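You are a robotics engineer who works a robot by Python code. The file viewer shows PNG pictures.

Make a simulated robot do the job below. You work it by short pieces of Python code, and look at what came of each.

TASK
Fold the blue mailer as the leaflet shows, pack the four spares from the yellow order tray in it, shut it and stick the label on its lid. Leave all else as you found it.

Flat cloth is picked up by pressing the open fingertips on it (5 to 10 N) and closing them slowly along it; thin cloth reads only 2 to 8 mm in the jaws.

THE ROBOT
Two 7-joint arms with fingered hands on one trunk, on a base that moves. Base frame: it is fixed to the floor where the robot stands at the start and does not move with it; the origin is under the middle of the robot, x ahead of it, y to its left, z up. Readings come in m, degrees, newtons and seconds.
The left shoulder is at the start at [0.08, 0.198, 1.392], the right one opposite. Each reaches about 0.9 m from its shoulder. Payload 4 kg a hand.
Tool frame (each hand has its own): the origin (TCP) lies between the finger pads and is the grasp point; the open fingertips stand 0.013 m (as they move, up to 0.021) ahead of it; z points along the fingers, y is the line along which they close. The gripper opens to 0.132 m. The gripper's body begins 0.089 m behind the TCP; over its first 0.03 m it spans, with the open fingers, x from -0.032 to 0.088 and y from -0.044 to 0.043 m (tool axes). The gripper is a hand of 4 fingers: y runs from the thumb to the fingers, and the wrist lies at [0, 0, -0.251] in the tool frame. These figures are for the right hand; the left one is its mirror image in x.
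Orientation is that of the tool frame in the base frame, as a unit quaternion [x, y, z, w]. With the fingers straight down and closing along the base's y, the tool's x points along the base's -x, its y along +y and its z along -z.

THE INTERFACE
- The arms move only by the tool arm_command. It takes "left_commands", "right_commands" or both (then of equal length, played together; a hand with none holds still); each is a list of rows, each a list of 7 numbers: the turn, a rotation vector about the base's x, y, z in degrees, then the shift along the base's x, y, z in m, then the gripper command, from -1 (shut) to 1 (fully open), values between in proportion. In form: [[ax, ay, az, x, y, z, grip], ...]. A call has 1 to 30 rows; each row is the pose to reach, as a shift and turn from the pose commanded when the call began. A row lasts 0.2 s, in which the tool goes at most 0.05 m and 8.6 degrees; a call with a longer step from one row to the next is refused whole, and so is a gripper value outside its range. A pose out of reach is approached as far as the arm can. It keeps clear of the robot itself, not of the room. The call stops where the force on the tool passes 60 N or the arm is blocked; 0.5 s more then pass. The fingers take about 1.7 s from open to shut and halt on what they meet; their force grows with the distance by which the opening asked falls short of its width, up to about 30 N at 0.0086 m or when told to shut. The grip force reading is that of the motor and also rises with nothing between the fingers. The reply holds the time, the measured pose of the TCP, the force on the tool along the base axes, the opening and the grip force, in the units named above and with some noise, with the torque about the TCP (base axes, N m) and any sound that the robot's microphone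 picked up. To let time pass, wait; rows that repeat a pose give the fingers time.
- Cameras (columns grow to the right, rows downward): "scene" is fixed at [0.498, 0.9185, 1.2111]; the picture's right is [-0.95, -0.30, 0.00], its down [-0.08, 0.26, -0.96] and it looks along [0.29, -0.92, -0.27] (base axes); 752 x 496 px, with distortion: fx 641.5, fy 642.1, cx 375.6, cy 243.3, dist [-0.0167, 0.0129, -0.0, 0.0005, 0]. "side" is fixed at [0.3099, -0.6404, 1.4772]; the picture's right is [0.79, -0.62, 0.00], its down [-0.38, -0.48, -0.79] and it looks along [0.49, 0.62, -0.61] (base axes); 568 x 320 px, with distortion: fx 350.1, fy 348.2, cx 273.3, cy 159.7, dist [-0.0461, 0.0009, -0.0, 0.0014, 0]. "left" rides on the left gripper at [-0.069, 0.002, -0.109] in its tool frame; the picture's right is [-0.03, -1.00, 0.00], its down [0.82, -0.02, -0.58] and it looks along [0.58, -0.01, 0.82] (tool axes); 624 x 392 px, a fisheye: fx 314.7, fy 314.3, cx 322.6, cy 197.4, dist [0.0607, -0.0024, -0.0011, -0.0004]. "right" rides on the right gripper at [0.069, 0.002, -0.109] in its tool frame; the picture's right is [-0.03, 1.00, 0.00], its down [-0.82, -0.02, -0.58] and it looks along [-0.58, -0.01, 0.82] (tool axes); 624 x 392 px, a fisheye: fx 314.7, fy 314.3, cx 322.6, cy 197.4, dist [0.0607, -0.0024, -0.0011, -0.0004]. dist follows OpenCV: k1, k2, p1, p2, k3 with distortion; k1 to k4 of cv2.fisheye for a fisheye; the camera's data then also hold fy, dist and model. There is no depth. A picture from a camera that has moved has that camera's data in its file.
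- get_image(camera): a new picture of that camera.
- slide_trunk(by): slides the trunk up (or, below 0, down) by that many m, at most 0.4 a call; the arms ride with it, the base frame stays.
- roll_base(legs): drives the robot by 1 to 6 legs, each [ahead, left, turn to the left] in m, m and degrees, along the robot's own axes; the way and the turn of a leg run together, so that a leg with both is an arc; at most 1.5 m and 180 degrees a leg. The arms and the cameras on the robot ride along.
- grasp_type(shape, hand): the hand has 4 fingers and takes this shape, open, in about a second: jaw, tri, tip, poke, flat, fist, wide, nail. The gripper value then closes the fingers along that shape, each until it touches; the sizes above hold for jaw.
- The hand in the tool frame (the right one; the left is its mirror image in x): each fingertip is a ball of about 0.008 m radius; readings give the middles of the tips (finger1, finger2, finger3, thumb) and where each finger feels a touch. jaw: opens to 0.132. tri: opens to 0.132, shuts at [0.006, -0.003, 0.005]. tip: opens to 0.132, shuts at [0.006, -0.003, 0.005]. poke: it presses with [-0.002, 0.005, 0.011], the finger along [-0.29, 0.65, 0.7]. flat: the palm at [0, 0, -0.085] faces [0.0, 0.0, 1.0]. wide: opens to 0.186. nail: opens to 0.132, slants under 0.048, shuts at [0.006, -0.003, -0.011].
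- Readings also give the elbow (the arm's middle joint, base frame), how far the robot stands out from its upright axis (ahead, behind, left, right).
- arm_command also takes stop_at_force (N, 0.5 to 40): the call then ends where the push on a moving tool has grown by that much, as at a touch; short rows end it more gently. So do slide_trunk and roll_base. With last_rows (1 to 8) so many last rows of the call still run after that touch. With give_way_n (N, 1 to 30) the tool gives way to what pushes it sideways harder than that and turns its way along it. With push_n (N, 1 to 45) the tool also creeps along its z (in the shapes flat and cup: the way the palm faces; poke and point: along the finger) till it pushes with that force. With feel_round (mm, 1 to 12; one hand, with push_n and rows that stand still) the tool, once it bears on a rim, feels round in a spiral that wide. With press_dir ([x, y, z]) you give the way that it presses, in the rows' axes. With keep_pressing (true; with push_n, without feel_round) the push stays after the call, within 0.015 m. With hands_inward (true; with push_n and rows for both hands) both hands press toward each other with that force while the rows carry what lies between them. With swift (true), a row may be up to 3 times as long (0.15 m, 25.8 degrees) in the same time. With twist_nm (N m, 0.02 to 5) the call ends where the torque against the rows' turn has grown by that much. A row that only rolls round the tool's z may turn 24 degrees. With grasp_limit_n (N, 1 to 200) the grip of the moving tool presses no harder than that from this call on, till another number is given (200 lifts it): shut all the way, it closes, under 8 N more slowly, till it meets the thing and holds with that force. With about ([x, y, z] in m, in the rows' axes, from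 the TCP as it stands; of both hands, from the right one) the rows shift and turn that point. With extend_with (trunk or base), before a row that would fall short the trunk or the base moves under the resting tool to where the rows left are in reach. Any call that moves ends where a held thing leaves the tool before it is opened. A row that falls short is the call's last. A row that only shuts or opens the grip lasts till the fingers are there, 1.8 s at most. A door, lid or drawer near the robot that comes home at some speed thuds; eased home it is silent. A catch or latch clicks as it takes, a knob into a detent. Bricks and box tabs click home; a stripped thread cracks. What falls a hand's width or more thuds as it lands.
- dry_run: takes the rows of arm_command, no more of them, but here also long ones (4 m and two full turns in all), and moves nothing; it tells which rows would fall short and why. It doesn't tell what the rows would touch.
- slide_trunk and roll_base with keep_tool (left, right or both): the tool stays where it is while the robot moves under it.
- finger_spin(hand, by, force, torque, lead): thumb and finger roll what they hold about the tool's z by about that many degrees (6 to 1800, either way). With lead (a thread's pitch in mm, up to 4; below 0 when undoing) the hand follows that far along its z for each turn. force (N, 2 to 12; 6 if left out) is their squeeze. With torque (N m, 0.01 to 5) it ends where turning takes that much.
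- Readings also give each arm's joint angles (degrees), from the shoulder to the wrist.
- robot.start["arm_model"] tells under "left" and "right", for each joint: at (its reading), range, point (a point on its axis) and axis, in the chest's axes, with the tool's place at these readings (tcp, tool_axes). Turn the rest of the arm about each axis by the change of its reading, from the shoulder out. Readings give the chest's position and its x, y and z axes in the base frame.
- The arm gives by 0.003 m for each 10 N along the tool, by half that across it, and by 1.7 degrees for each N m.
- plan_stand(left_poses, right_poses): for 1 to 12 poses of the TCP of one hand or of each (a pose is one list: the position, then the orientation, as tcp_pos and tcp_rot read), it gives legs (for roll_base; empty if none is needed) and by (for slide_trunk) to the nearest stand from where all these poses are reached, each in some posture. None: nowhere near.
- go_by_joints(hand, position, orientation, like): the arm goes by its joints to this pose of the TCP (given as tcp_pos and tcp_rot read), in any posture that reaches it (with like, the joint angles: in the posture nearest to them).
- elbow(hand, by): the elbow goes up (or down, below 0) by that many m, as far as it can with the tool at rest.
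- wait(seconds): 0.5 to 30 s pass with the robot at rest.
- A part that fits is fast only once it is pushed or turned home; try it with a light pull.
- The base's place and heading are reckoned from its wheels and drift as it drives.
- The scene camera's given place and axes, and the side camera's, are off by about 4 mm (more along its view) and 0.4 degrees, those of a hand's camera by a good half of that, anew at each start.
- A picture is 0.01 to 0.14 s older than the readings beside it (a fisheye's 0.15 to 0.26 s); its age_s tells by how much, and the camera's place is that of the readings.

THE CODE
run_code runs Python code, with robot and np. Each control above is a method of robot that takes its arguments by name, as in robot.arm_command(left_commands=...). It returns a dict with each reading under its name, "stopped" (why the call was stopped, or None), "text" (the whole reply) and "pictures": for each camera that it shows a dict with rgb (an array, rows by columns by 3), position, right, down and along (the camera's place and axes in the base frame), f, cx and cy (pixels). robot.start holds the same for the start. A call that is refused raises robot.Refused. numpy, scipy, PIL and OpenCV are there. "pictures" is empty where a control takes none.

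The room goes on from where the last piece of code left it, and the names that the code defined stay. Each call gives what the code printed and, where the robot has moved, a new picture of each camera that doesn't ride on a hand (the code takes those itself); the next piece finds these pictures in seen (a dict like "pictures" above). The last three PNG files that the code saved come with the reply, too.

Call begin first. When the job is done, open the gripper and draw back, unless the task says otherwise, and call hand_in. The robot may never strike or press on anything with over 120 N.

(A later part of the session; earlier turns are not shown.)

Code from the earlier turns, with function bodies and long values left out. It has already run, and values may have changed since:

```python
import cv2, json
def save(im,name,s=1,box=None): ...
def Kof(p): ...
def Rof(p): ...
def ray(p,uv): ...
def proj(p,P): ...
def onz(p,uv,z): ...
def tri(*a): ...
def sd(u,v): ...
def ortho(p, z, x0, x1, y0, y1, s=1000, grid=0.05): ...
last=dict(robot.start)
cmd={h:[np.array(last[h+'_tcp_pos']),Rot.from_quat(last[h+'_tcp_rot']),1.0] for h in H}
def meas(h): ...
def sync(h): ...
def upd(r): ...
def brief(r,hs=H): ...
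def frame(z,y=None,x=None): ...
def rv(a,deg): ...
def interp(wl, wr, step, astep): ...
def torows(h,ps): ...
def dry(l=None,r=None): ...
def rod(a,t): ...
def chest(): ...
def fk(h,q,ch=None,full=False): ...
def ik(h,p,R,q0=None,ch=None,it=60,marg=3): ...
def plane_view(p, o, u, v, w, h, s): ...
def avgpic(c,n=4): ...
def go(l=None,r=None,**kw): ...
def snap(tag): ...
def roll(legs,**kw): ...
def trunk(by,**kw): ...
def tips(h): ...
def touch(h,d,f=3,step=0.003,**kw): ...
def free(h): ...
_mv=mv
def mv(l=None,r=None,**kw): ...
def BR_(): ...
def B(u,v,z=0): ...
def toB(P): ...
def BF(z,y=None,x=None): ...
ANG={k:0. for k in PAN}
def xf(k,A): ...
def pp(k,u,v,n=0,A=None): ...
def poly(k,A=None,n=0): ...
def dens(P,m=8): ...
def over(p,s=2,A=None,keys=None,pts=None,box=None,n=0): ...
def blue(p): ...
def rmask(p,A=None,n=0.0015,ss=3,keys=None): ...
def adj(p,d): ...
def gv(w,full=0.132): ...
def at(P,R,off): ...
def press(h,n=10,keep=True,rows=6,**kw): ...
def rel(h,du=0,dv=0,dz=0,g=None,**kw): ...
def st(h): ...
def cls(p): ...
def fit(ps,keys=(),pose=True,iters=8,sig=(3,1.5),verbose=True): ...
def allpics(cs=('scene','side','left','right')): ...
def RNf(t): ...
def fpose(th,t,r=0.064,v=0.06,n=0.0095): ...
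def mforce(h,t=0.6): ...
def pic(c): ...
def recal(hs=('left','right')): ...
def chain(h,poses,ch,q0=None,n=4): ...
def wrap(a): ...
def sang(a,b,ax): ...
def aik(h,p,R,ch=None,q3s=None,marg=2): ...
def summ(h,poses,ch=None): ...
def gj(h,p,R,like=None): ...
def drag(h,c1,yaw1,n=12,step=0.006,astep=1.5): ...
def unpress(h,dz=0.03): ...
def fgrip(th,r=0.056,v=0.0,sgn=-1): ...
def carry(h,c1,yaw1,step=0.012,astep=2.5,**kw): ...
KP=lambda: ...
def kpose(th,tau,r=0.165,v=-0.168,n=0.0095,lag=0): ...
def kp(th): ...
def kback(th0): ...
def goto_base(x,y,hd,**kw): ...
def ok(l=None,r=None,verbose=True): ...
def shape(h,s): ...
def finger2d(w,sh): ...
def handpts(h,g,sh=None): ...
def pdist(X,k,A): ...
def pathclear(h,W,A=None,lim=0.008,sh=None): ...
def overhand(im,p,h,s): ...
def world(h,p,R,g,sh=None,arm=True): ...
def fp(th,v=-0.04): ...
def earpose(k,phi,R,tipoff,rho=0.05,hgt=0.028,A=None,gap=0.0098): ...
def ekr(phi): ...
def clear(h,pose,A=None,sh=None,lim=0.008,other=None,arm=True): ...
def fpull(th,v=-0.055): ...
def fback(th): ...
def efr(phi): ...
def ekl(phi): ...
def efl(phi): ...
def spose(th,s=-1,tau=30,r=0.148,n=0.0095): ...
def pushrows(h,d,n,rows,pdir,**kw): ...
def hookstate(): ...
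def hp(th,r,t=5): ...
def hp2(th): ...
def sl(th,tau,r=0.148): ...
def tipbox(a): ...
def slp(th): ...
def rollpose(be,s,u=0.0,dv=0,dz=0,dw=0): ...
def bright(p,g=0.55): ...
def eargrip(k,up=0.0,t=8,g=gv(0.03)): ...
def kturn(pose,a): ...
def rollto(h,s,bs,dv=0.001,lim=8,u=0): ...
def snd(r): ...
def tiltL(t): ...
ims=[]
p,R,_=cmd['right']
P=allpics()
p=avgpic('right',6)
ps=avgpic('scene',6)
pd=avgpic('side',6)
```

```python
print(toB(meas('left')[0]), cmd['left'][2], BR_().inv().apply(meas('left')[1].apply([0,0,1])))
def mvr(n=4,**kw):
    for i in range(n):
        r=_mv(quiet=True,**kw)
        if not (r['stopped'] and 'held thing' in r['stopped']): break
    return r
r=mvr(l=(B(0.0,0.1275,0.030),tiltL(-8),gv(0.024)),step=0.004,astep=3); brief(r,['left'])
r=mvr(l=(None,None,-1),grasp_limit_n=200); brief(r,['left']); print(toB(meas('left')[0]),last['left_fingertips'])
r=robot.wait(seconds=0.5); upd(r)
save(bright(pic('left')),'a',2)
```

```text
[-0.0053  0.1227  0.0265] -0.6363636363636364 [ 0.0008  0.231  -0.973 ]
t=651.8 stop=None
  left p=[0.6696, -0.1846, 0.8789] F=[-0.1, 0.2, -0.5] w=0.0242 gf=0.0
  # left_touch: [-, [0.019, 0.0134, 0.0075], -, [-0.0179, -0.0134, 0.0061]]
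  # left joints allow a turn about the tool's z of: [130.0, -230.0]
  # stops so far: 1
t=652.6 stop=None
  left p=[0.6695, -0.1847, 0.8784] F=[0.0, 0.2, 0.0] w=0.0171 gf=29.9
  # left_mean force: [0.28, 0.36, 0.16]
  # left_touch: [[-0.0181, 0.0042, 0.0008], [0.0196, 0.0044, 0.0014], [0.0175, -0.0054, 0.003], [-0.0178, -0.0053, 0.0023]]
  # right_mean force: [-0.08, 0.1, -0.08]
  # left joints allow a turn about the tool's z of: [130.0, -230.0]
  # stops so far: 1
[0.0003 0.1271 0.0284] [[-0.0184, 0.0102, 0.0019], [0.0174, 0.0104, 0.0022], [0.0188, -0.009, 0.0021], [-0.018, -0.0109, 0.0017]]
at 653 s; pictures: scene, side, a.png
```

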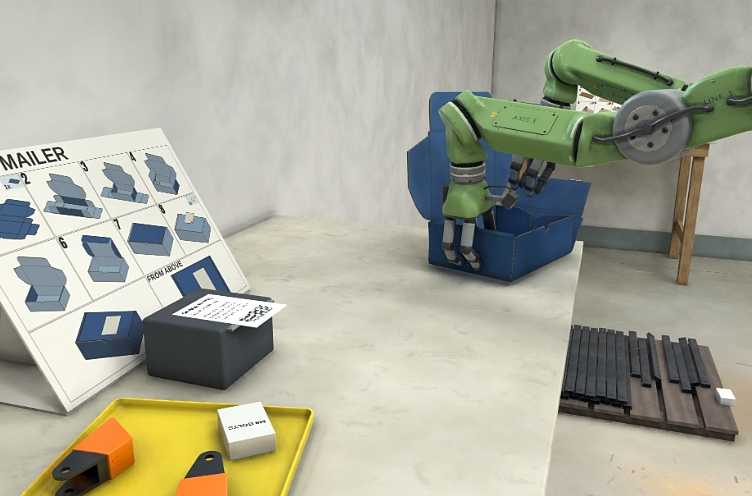

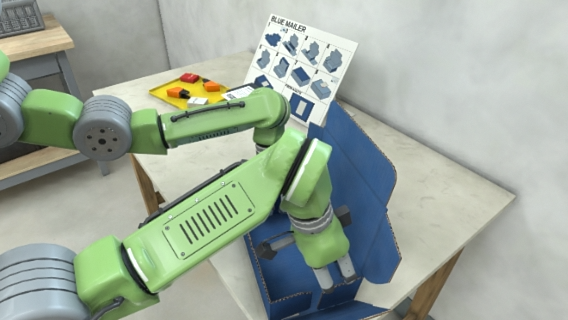

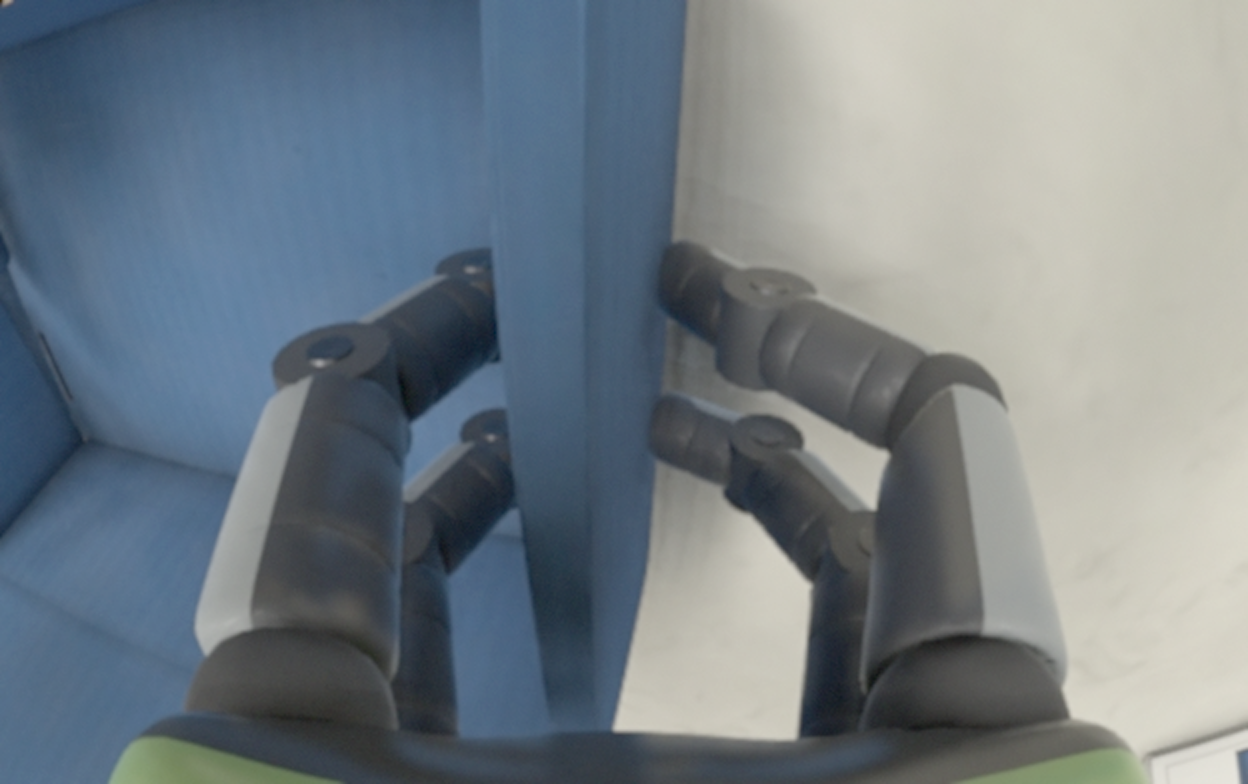

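```python
import textwrap
def raw(h,p,R=None,g=None,n=3,**kw):
    # plain rows without resync
    p0,R0,g0=cmd[h]; R=R0 if R is None else R; g=g0 if g is None else g
    dv=(R*R0.inv()).as_rotvec(degrees=True); dp=np.array(p)-p0
    rows=[[*(dv*k/n),*(dp*k/n),g] for k in range(1,n+1)]
    r=upd(robot.arm_command(**{h+'_commands':[[float(x) for x in w] for w in rows]},**kw))
    if r['stopped']: sync(h); cmd[h][2]=g
    else: cmd[h]=[np.array(p),R,g]
    return r
z=0.030
for i in range(10):
    z-=0.003
    r=raw('left',B(0,0.1275,z),n=2); F=np.array(last['left_force']); print(round(z,3),snd(r),toB(meas('left')[0]),F)
    if F[2]>22 or r['stopped']: break
for t in (-3,2,7,12,17,22):
    if r['stopped']: break
    r=raw('left',B(0,0.1275,z),tiltL(t),n=3); F=np.array(last['left_force']); print(t,snd(r),toB(meas('left')[0]),F,last['left_moment'],last['left_grip_width'])
    if np.linalg.norm(F)>45: break
p=avgpic('left'); save(bright(p),'a',2); save(bright(p)['rgb'][0:300,240:420],'b',3)
```

```text
0.027 [] [0.0005 0.1259 0.0253] [-0.6 -0.5 -0.7]
0.024 [] [0.0013 0.1272 0.0236] [ 0.2 -1.   0.7]
0.021 [] [0.0017 0.127  0.0232] [-0.5  0.5  5.3]
0.018 [] [0.0003 0.127  0.0231] [-2.3  0.3 11.3]
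0.015 [] [0.0004 0.127  0.0228] [-4.5  2.6 15.4]
0.012 [] [0.0008 0.1274 0.0219] [-6.9  3.6 21. ]
0.009 [] [0.0009 0.1274 0.0216] [-8.   3.5 27. ]
-3 [] [0.0009 0.127  0.0214] [-6.8  2.5 24.8] [0.02, 0.12, 0.0] 0.0187
2 [] [0.0007 0.126  0.0204] [-6.6  3.1 24.1] [-0.01, 0.05, 0.06] 0.0187
7 [] [0.0011 0.1256 0.0207] [-6.8  1.6 24.2] [-0.02, 0.08, -0.01] 0.0193
12 [] [0.0004 0.1253 0.021 ] [-7.6  1.2 23.8] [-0.18, 0.1, 0.02] 0.0192
17 [] [0.0016 0.1243 0.0197] [-7.7 -0.4 24.7] [-0.31, 0.16, -0.02] 0.0192
22 [] [0.0019 0.123  0.0205] [-7.7 -1.3 21.9] [-0.38, 0.2, -0.15] 0.0193
at 663 s; pictures: scene, side, a.png, b.png
```

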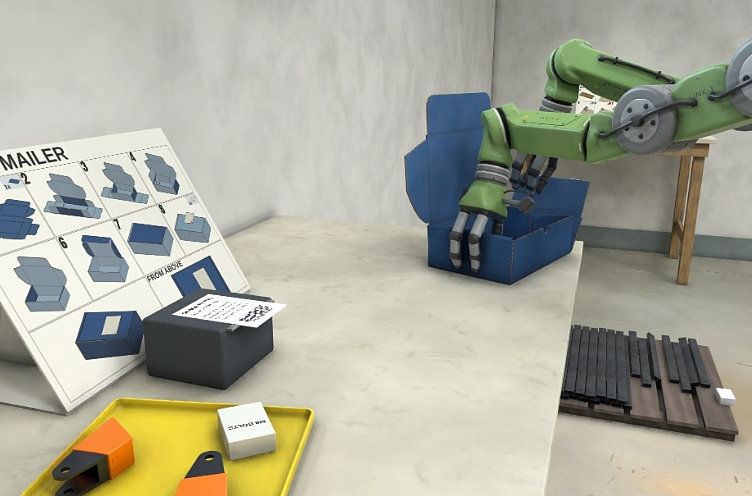

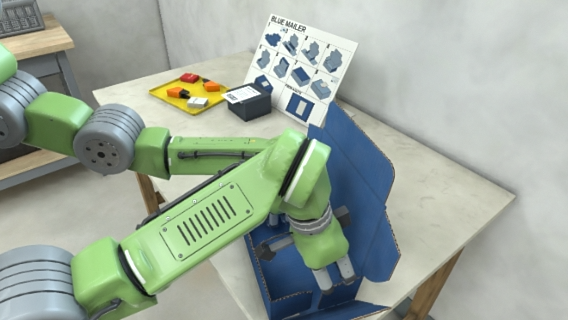

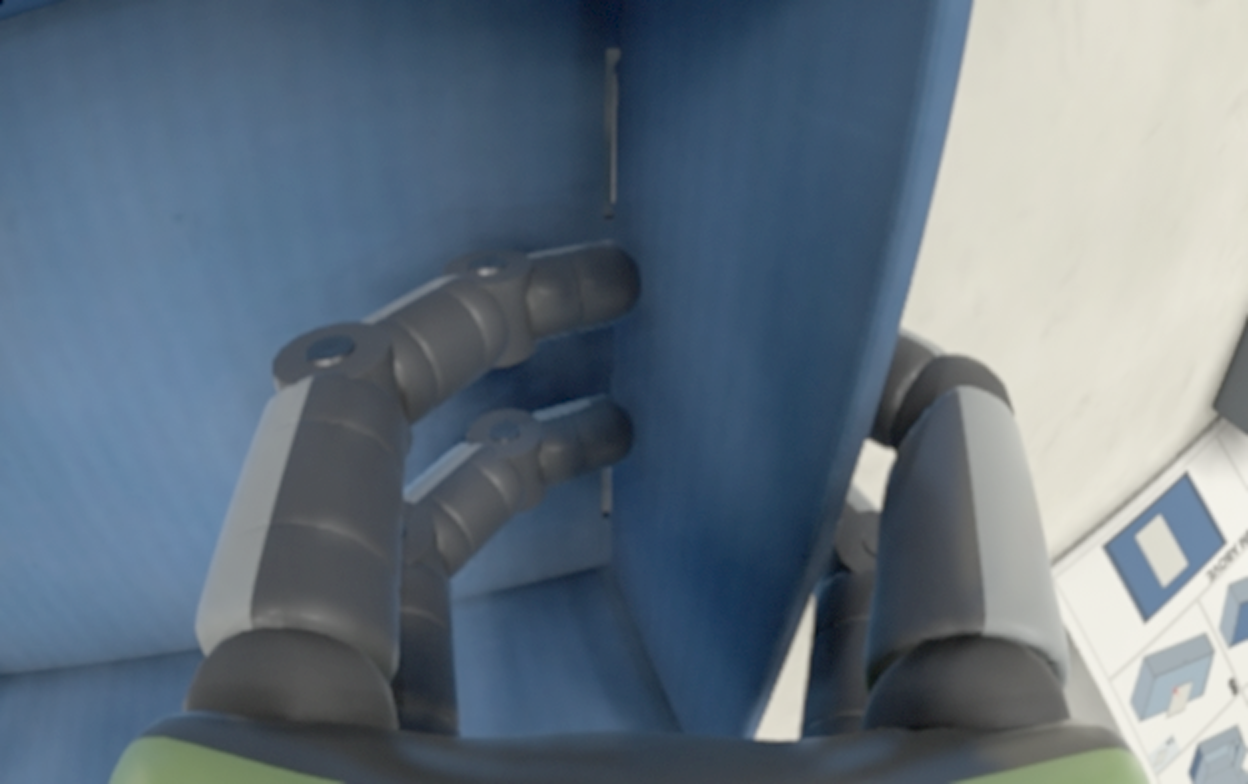

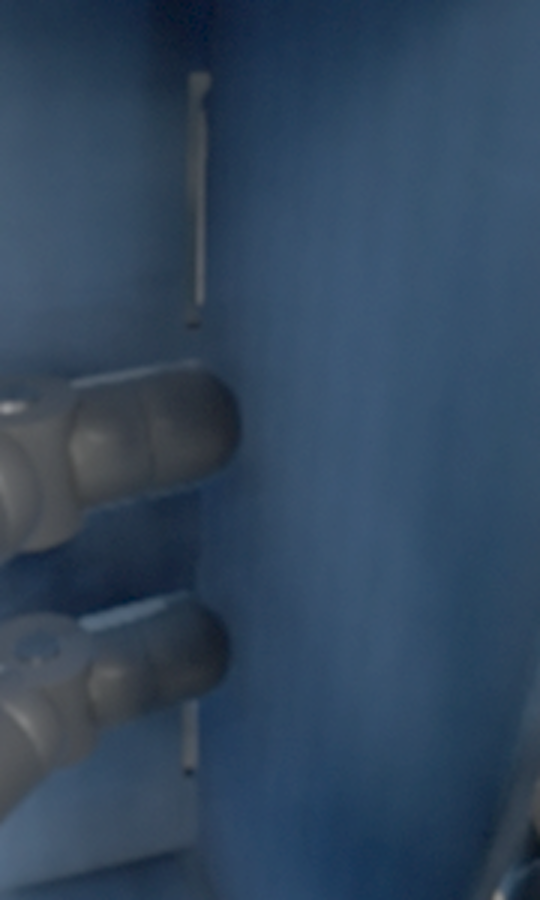

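```python
r=raw('left',B(0,0.1255,0.017),n=3); print(snd(r),toB(meas('left')[0]),last['left_force'])
ims=[]
for w in (0.018,0.024,0.030,0.036):
    r=raw('left',B(0,0.1245,0.021),g=gv(w),n=3); print(w,snd(r),last['left_grip_width'],last['left_gripper_force'],last['left_force'],last['left_touch'])
    robot.wait(seconds=0.5)
    p=avgpic('left'); ims.append(cv2.resize(bright(p)['rgb'][0:300,240:420],None,fx=3,fy=3,interpolation=cv2.INTER_CUBIC))
save(np.hstack(ims[:2]),'a'); save(np.hstack(ims[2:]),'b')
```

```text
[] [0.002  0.1232 0.021 ] [-3.0, -1.4, 7.1]
0.018 [] 0.0187 3.0 [0.3, 0.1, 0.5] [[-0.0176, 0.0046, 0.0059], [0.0183, 0.0054, 0.0064], [0.0178, -0.0065, 0.0011], None]
0.024 [] 0.0232 0.0 [-0.6, -2.3, 0.7] [[-0.0175, 0.0103, 0.007], [0.0196, 0.0144, 0.0087], None, None]
0.03 [] 0.0299 0.0 [-0.6, 3.1, 9.3] [[-0.0173, 0.0214, 0.0132], [0.0193, 0.02, 0.0135], None, None]
0.036 [] 0.0363 0.1 [0.1, 0.1, 0.6] [[-0.0173, 0.0214, 0.0132], [0.0193, 0.02, 0.0135], None, None]
at 672 s; pictures: scene, side, a.png, b.png
```

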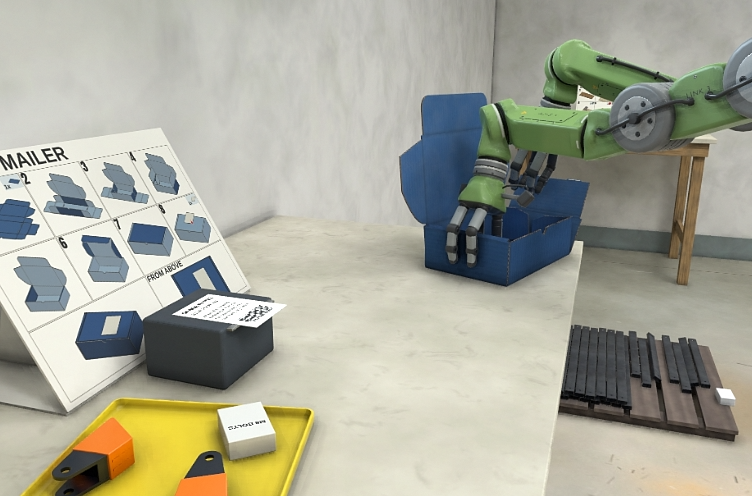

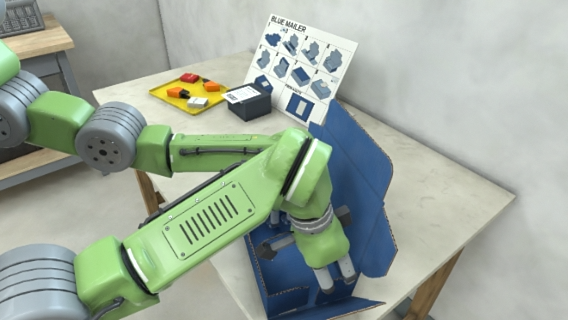

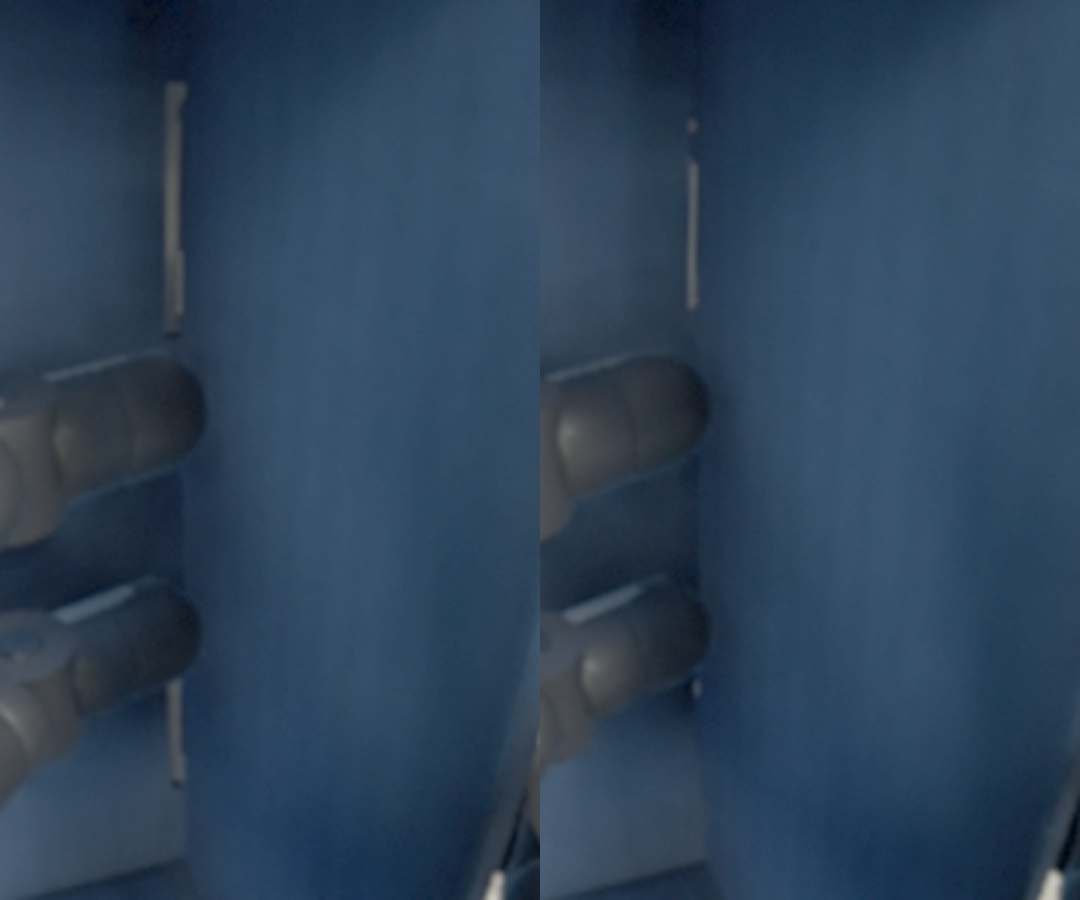

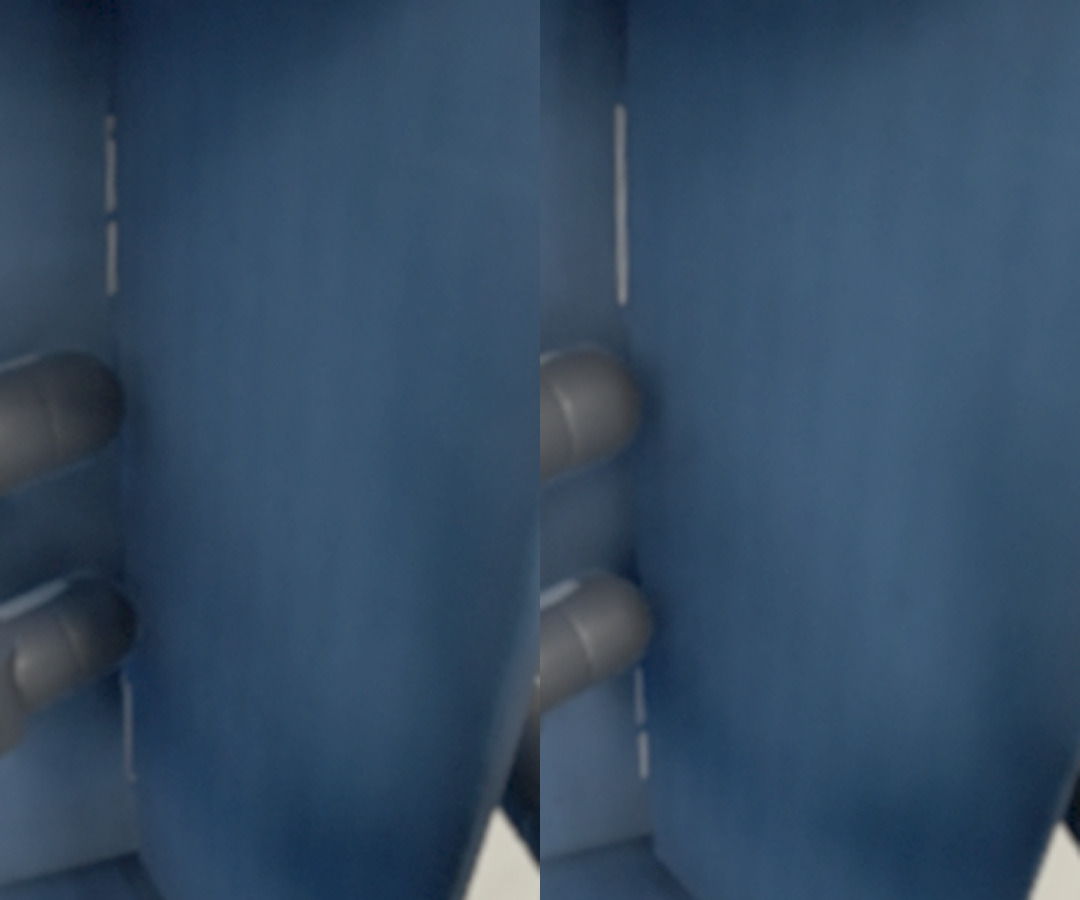

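```python
r=raw('left',B(0,0.1265,0.027),tiltL(12),g=gv(0.03),n=4)
r=raw('left',B(0,0.130,0.030),tiltL(0),g=gv(0.024),n=4)
r=mvr(l=(B(0,0.132,0.030),tiltL(-12),gv(0.022)),step=0.004,astep=3); brief(r,['left'])
P=allpics()
fit([P['scene'],P['side'],P['right']],['K','lid','SR'])
print(toB(meas('left')[0]),toB(meas('right')[0]))
def tiltRU(t):
    a=np.radians(t); return BF((0,np.sin(a),-np.cos(a)),y=(-1,0,0))
print(BR_().inv().apply(tiltRU(0).apply([1,0,0])))
W=[(B(0.0,-0.10,0.15),BF((0,0,-1),y=(-1,1,0)),None),(B(0.0,-0.06,0.14),tiltRU(10),gv(0.078)),(B(0.0,0.0,0.10),tiltRU(30),None),(B(0.0,0.05,0.04),tiltRU(42),None),(B(0,0.09,0.028),tiltRU(42),None)]
print(ok(None,W))
save(over(P['scene'],4,box=(380,60,640,310)),'a'); save(over(bright(P['right']),2),'b')
```

```text
t=676.2 stop=None
  left p=[0.6719, -0.1806, 0.8806] F=[0.1, 0.0, -0.3] w=0.0181 gf=1.6
  # left_touch: [[-0.0182, 0.0061, 0.0037], [0.0191, 0.0071, 0.0032], [0.0181, -0.0059, 0.005], [-0.0195, -0.008, 0.006]]
  # left joints allow a turn about the tool's z of: [130.0, -230.0]
  # stops so far: 1
fit {'x': 0.6268, 'y': -0.302, 'yaw': -22.884, 'K': 88.1863, 'lid': -4.4373, 'SR': 50.3008} cost 1328.7
[-0.0057  0.1294  0.0306] [ 0.0199 -0.1303  0.1273]
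[-0. -1.  0.]
True
at 677 s; pictures: scene, side, a.png, b.png
```

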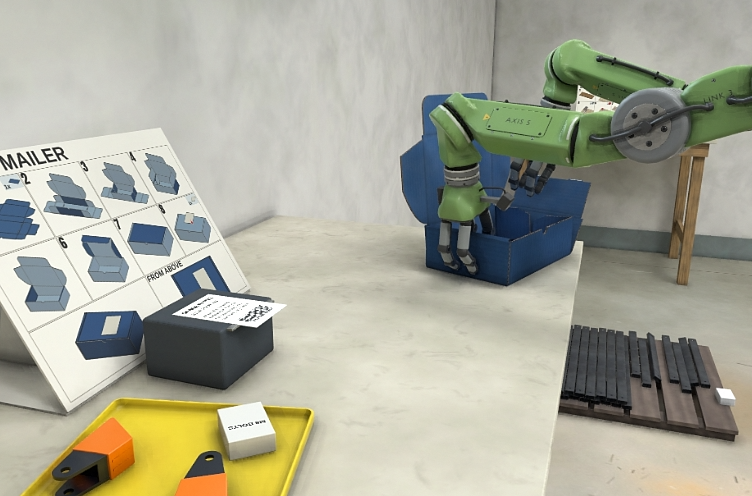

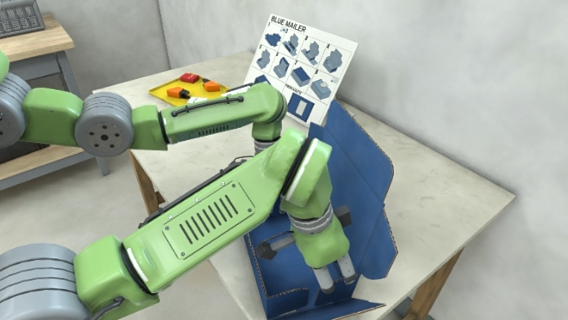

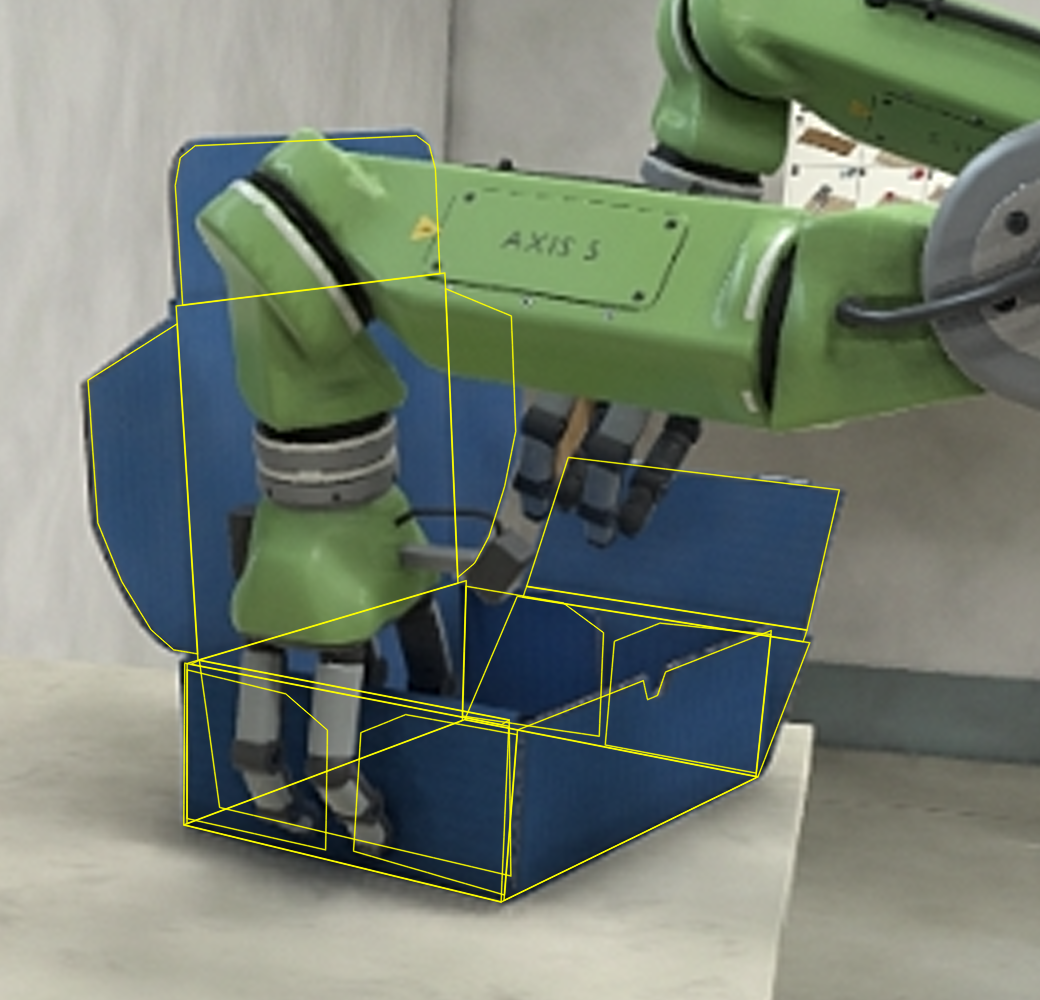

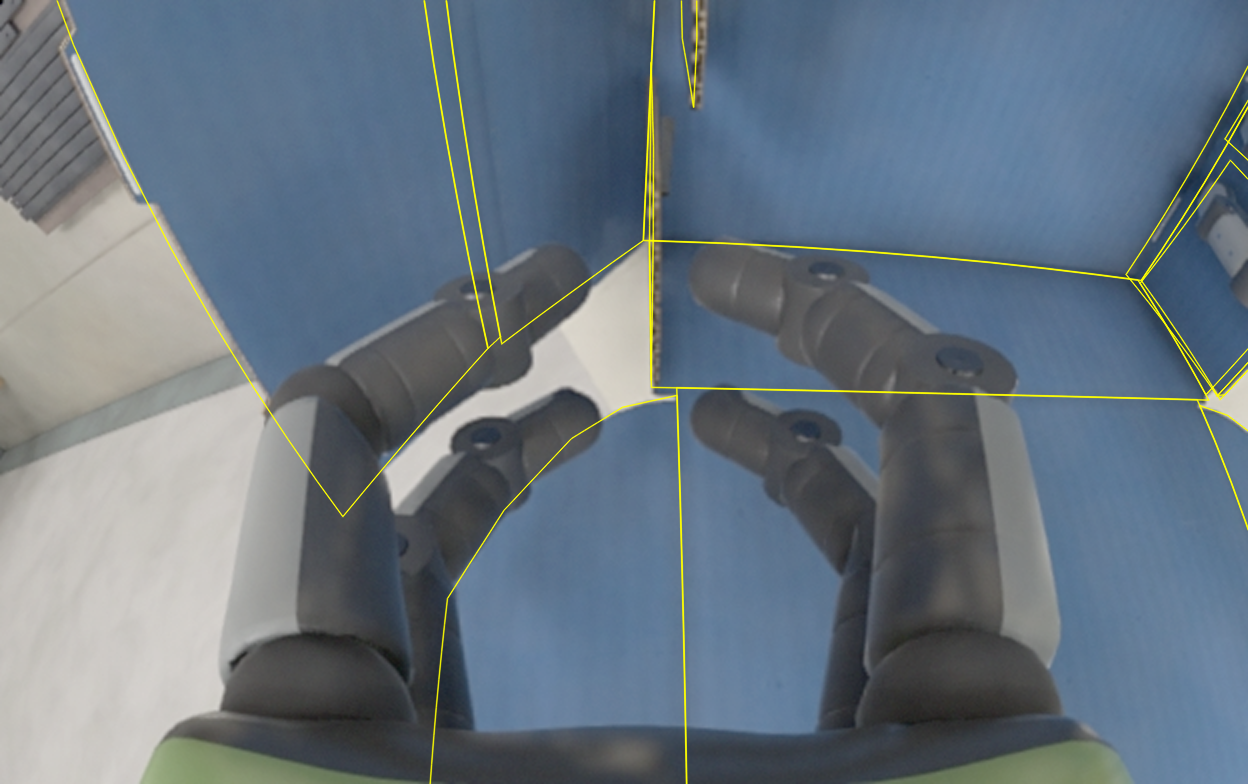

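```python
r=mvr(l=(B(-0.003,0.129,0.0245),tiltL(-14),gv(0.024)),step=0.003,astep=3); brief(r,['left'])
ANG.update(SL=90,PL=90,IL=90)
W=[(B(0.0,-0.10,0.15),BF((0,0,-1),y=(-1,1,0)),None),(B(-0.003,-0.06,0.14),tiltRU(10),gv(0.078)),(B(-0.003,0.0,0.10),tiltRU(30),None),(B(-0.003,0.045,0.045),tiltRU(42),None),(B(-0.003,0.075,0.032),tiltRU(44),None)]
pc=pathclear('right',W,lim=0.012)
print(clear('right',(B(-0.003,0.097,0.030),tiltRU(44),gv(0.078)),lim=0.012))
```

```text
t=677.8 stop=None
  left p=[0.6743, -0.1804, 0.8746] F=[-0.5, 0.7, 0.0] w=0.0247 gf=0.0
  # left_touch: [-, [0.0179, 0.0129, 0.0053], -, -]
  # left joints allow a turn about the tool's z of: [130.0, -230.0]
  # stops so far: 1
right path of 29 {'tip-1/other mid+1': (22, 26), 'tip+1/floor': (4, 28), 'tip-1/floor': (4, 28), 'tip+1/table': (7, 28), 'tip-1/table': (7, 28), 'tip+1/other mid+1': (17, 27), 'dist+1/floor': (9, 28), 'dist-1/floor': (9, 28), 'tip+1/other dist+1': (13, 28)}
{'tip+1/floor': 2, 'dist+1/floor': 7, 'tip-1/floor': 2, 'dist-1/floor': 7, 'tip+1/eFL': -1, 'dist+1/eFL': 5, 'tip-1/eKL': 3, 'dist-1/eKL': 9, 'tip+1/SL': 4, 'dist+1/SL': 9, 'tip-1/SL': 4, 'dist-1/SL': 9, 'tip+1/IL': -3, 'dist+1/IL': 3, 'tip-1/IL': -3, 'dist-1/IL': 3, 'tip+1/table': 5, 'dist+1/table': 10, 'tip-1/table': 5, 'dist-1/table': 10, 'tip-1/other dist+1': 14}
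at 678 s; pictures: scene, side
```

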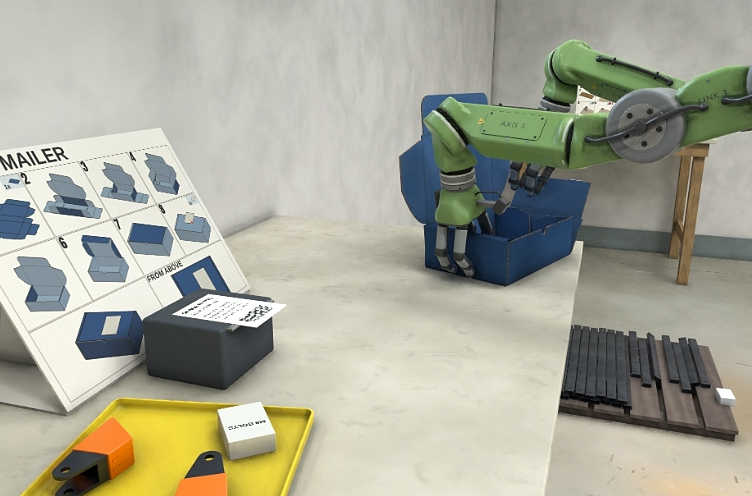

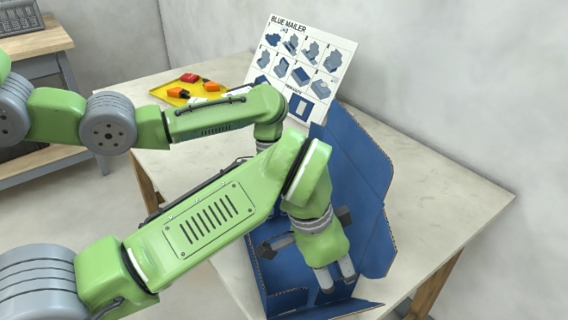

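```python
W=[(B(0.0,-0.10,0.15),BF((0,0,-1),y=(-1,1,0)),None),(B(-0.003,-0.06,0.14),tiltRU(10),gv(0.078)),(B(-0.003,0.0,0.10),tiltRU(30),None)]
go(r=W,step=0.015,astep=6)
save(bright(pic('right')),'a',2)
go(r=[(B(-0.003,0.045,0.045),tiltRU(42),None),(B(-0.003,0.070,0.034),tiltRU(44),None)],step=0.008,astep=4)
p=avgpic('right'); save(bright(p),'b',2)
save(over(bright(p),2,keys=['IL','PL','floor','F','K']),'c')
```

```text
t=682.5 stop=None
  right p=[0.6236, -0.3, 0.9506] F=[-0.6, -0.9, -0.5] w=0.0776 gf=0.1
  # left_touch: [[-0.0182, 0.0131, 0.0048], -, -, -]
  # right joints allow a turn about the tool's z of: [310.0, -50.0]
  # stops so far: 1
t=685.6 stop=None
  right p=[0.6514, -0.238, 0.8832] F=[0.3, -0.2, 0.6] w=0.0776 gf=0.0
  # left_touch: [[-0.0177, 0.0131, 0.0049], -, -, -]
  # right joints allow a turn about the tool's z of: [330.0, -30.0]
  # stops so far: 1
at 686 s; pictures: scene, side, a.png, b.png, c.png
```

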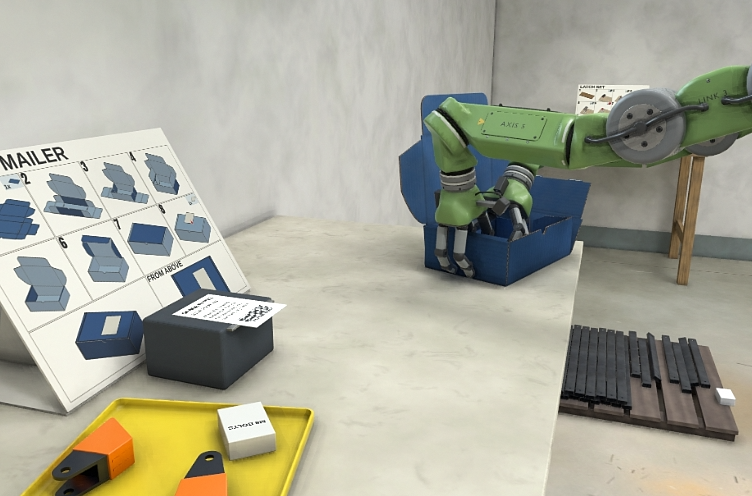

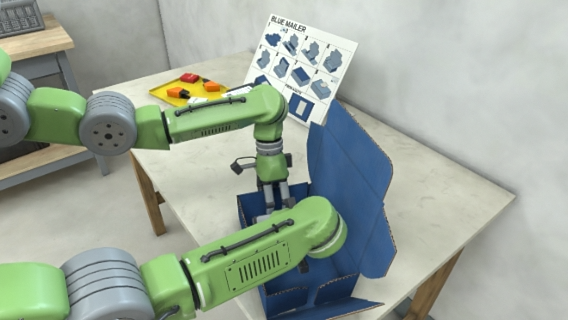

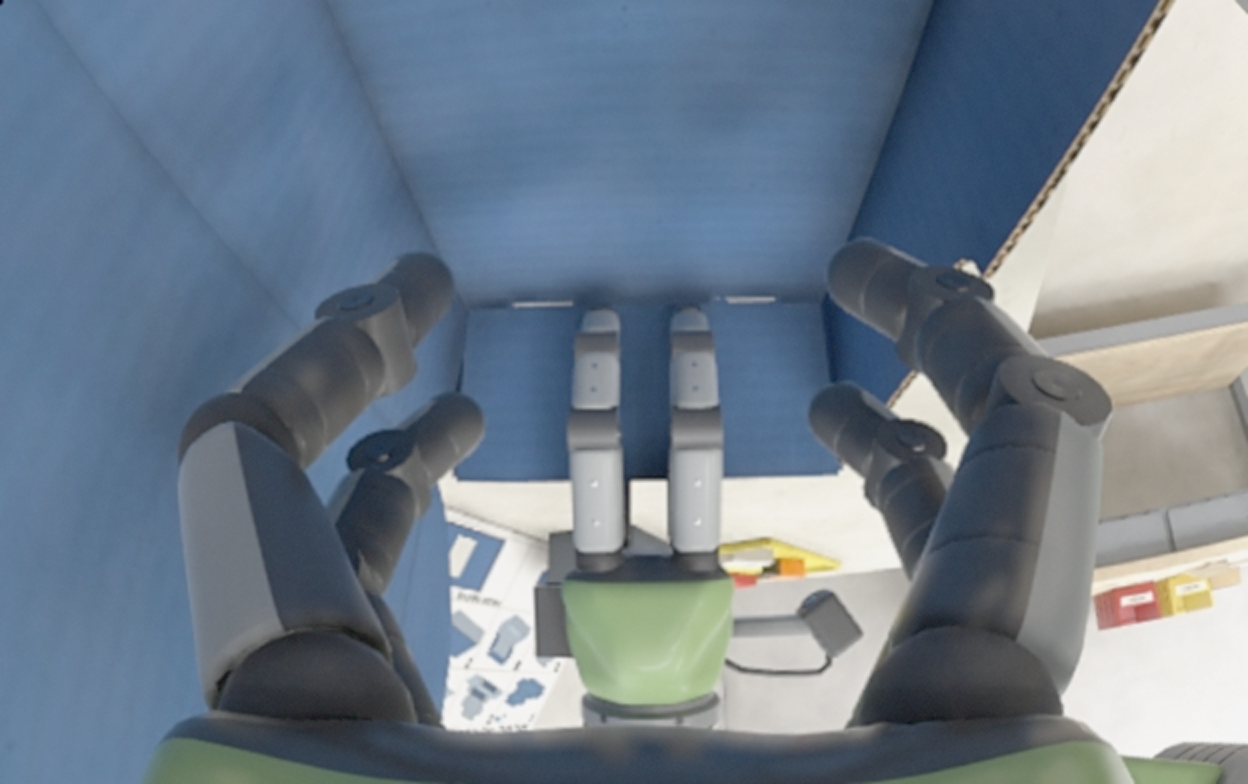

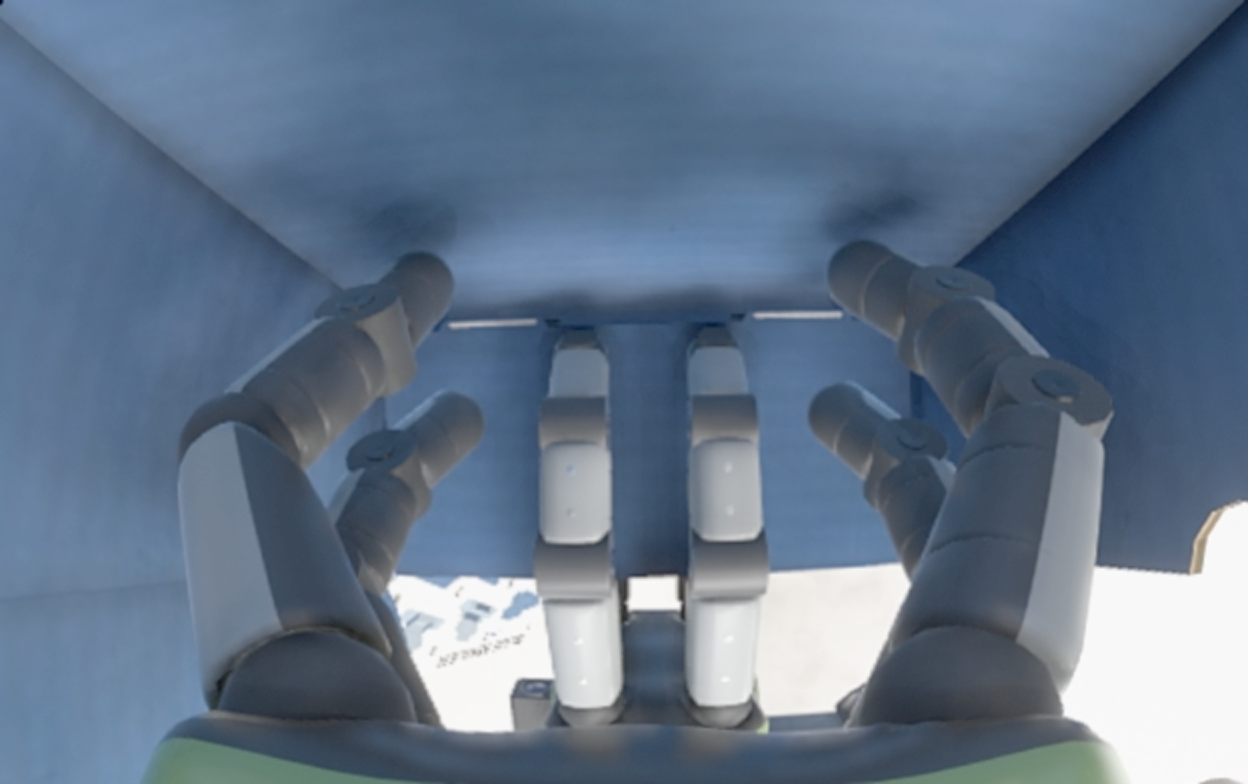

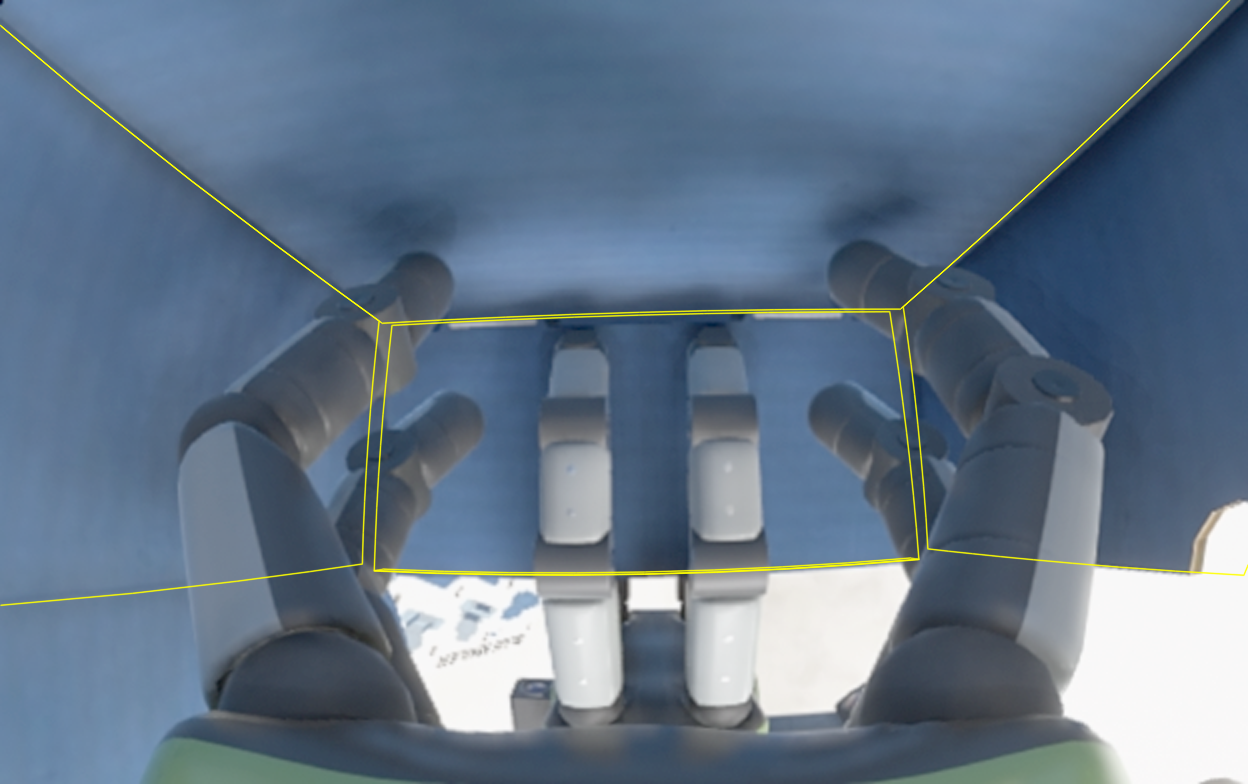

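```python
def foot(n=6,box=(205,140,445,180),s=5):
    p=avgpic('right',n); return cv2.resize(bright(p)['rgb'][box[1]:box[3],box[0]:box[2]],None,fx=s,fy=s,interpolation=cv2.INTER_CUBIC)
ims=[foot()]
for w,lim,z in ((0.018,3,0.0235),(0.010,6,0.022),(-1,30,0.018),(-1,30,0.008)):
    r=raw('left',B(-0.003,0.129,z),g=max(-1,gv(w)),n=4,grasp_limit_n=lim); print(w,snd(r),last['left_grip_width'],last['left_gripper_force'],last['left_force'],toB(meas('left')[0]),last['left_touch'])
    robot.wait(seconds=0.5); ims.append(foot())
save(np.vstack(ims),'a')
```

```text
0.018 [] 0.0202 2.7 [-0.5, 0.5, 0.3] [-0.0018  0.1288  0.0223] [[-0.0174, 0.0081, 0.0027], [0.0182, 0.0082, 0.0033], [0.0179, -0.0088, 0.0067], [-0.0182, -0.0093, 0.0067]]
0.01 [] 0.0141 6.2 [0.2, 0.6, 0.3] [-0.0032  0.1296  0.0212] [[-0.018, 0.0046, 0.0026], [0.0178, 0.004, 0.0021], [0.0175, -0.0056, 0.0055], [-0.0186, -0.0059, 0.0061]]
-1 [] 0.0135 29.9 [-0.9, 1.1, 3.3] [-0.0022  0.1287  0.019 ] [[-0.0178, 0.0053, 0.0019], [0.0181, 0.0047, 0.0015], [0.0185, -0.0051, 0.0041], [-0.0189, -0.0056, 0.0048]]
-1 [] 0.0139 30.3 [-5.3, 4.5, 20.3] [-0.0019  0.1286  0.0189] [[-0.0183, 0.0046, 0.0024], [0.0176, 0.0047, 0.0011], [0.018, -0.0048, 0.0039], [-0.019, -0.0034, 0.0022]]
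at 692 s; pictures: scene, side, a.png
```

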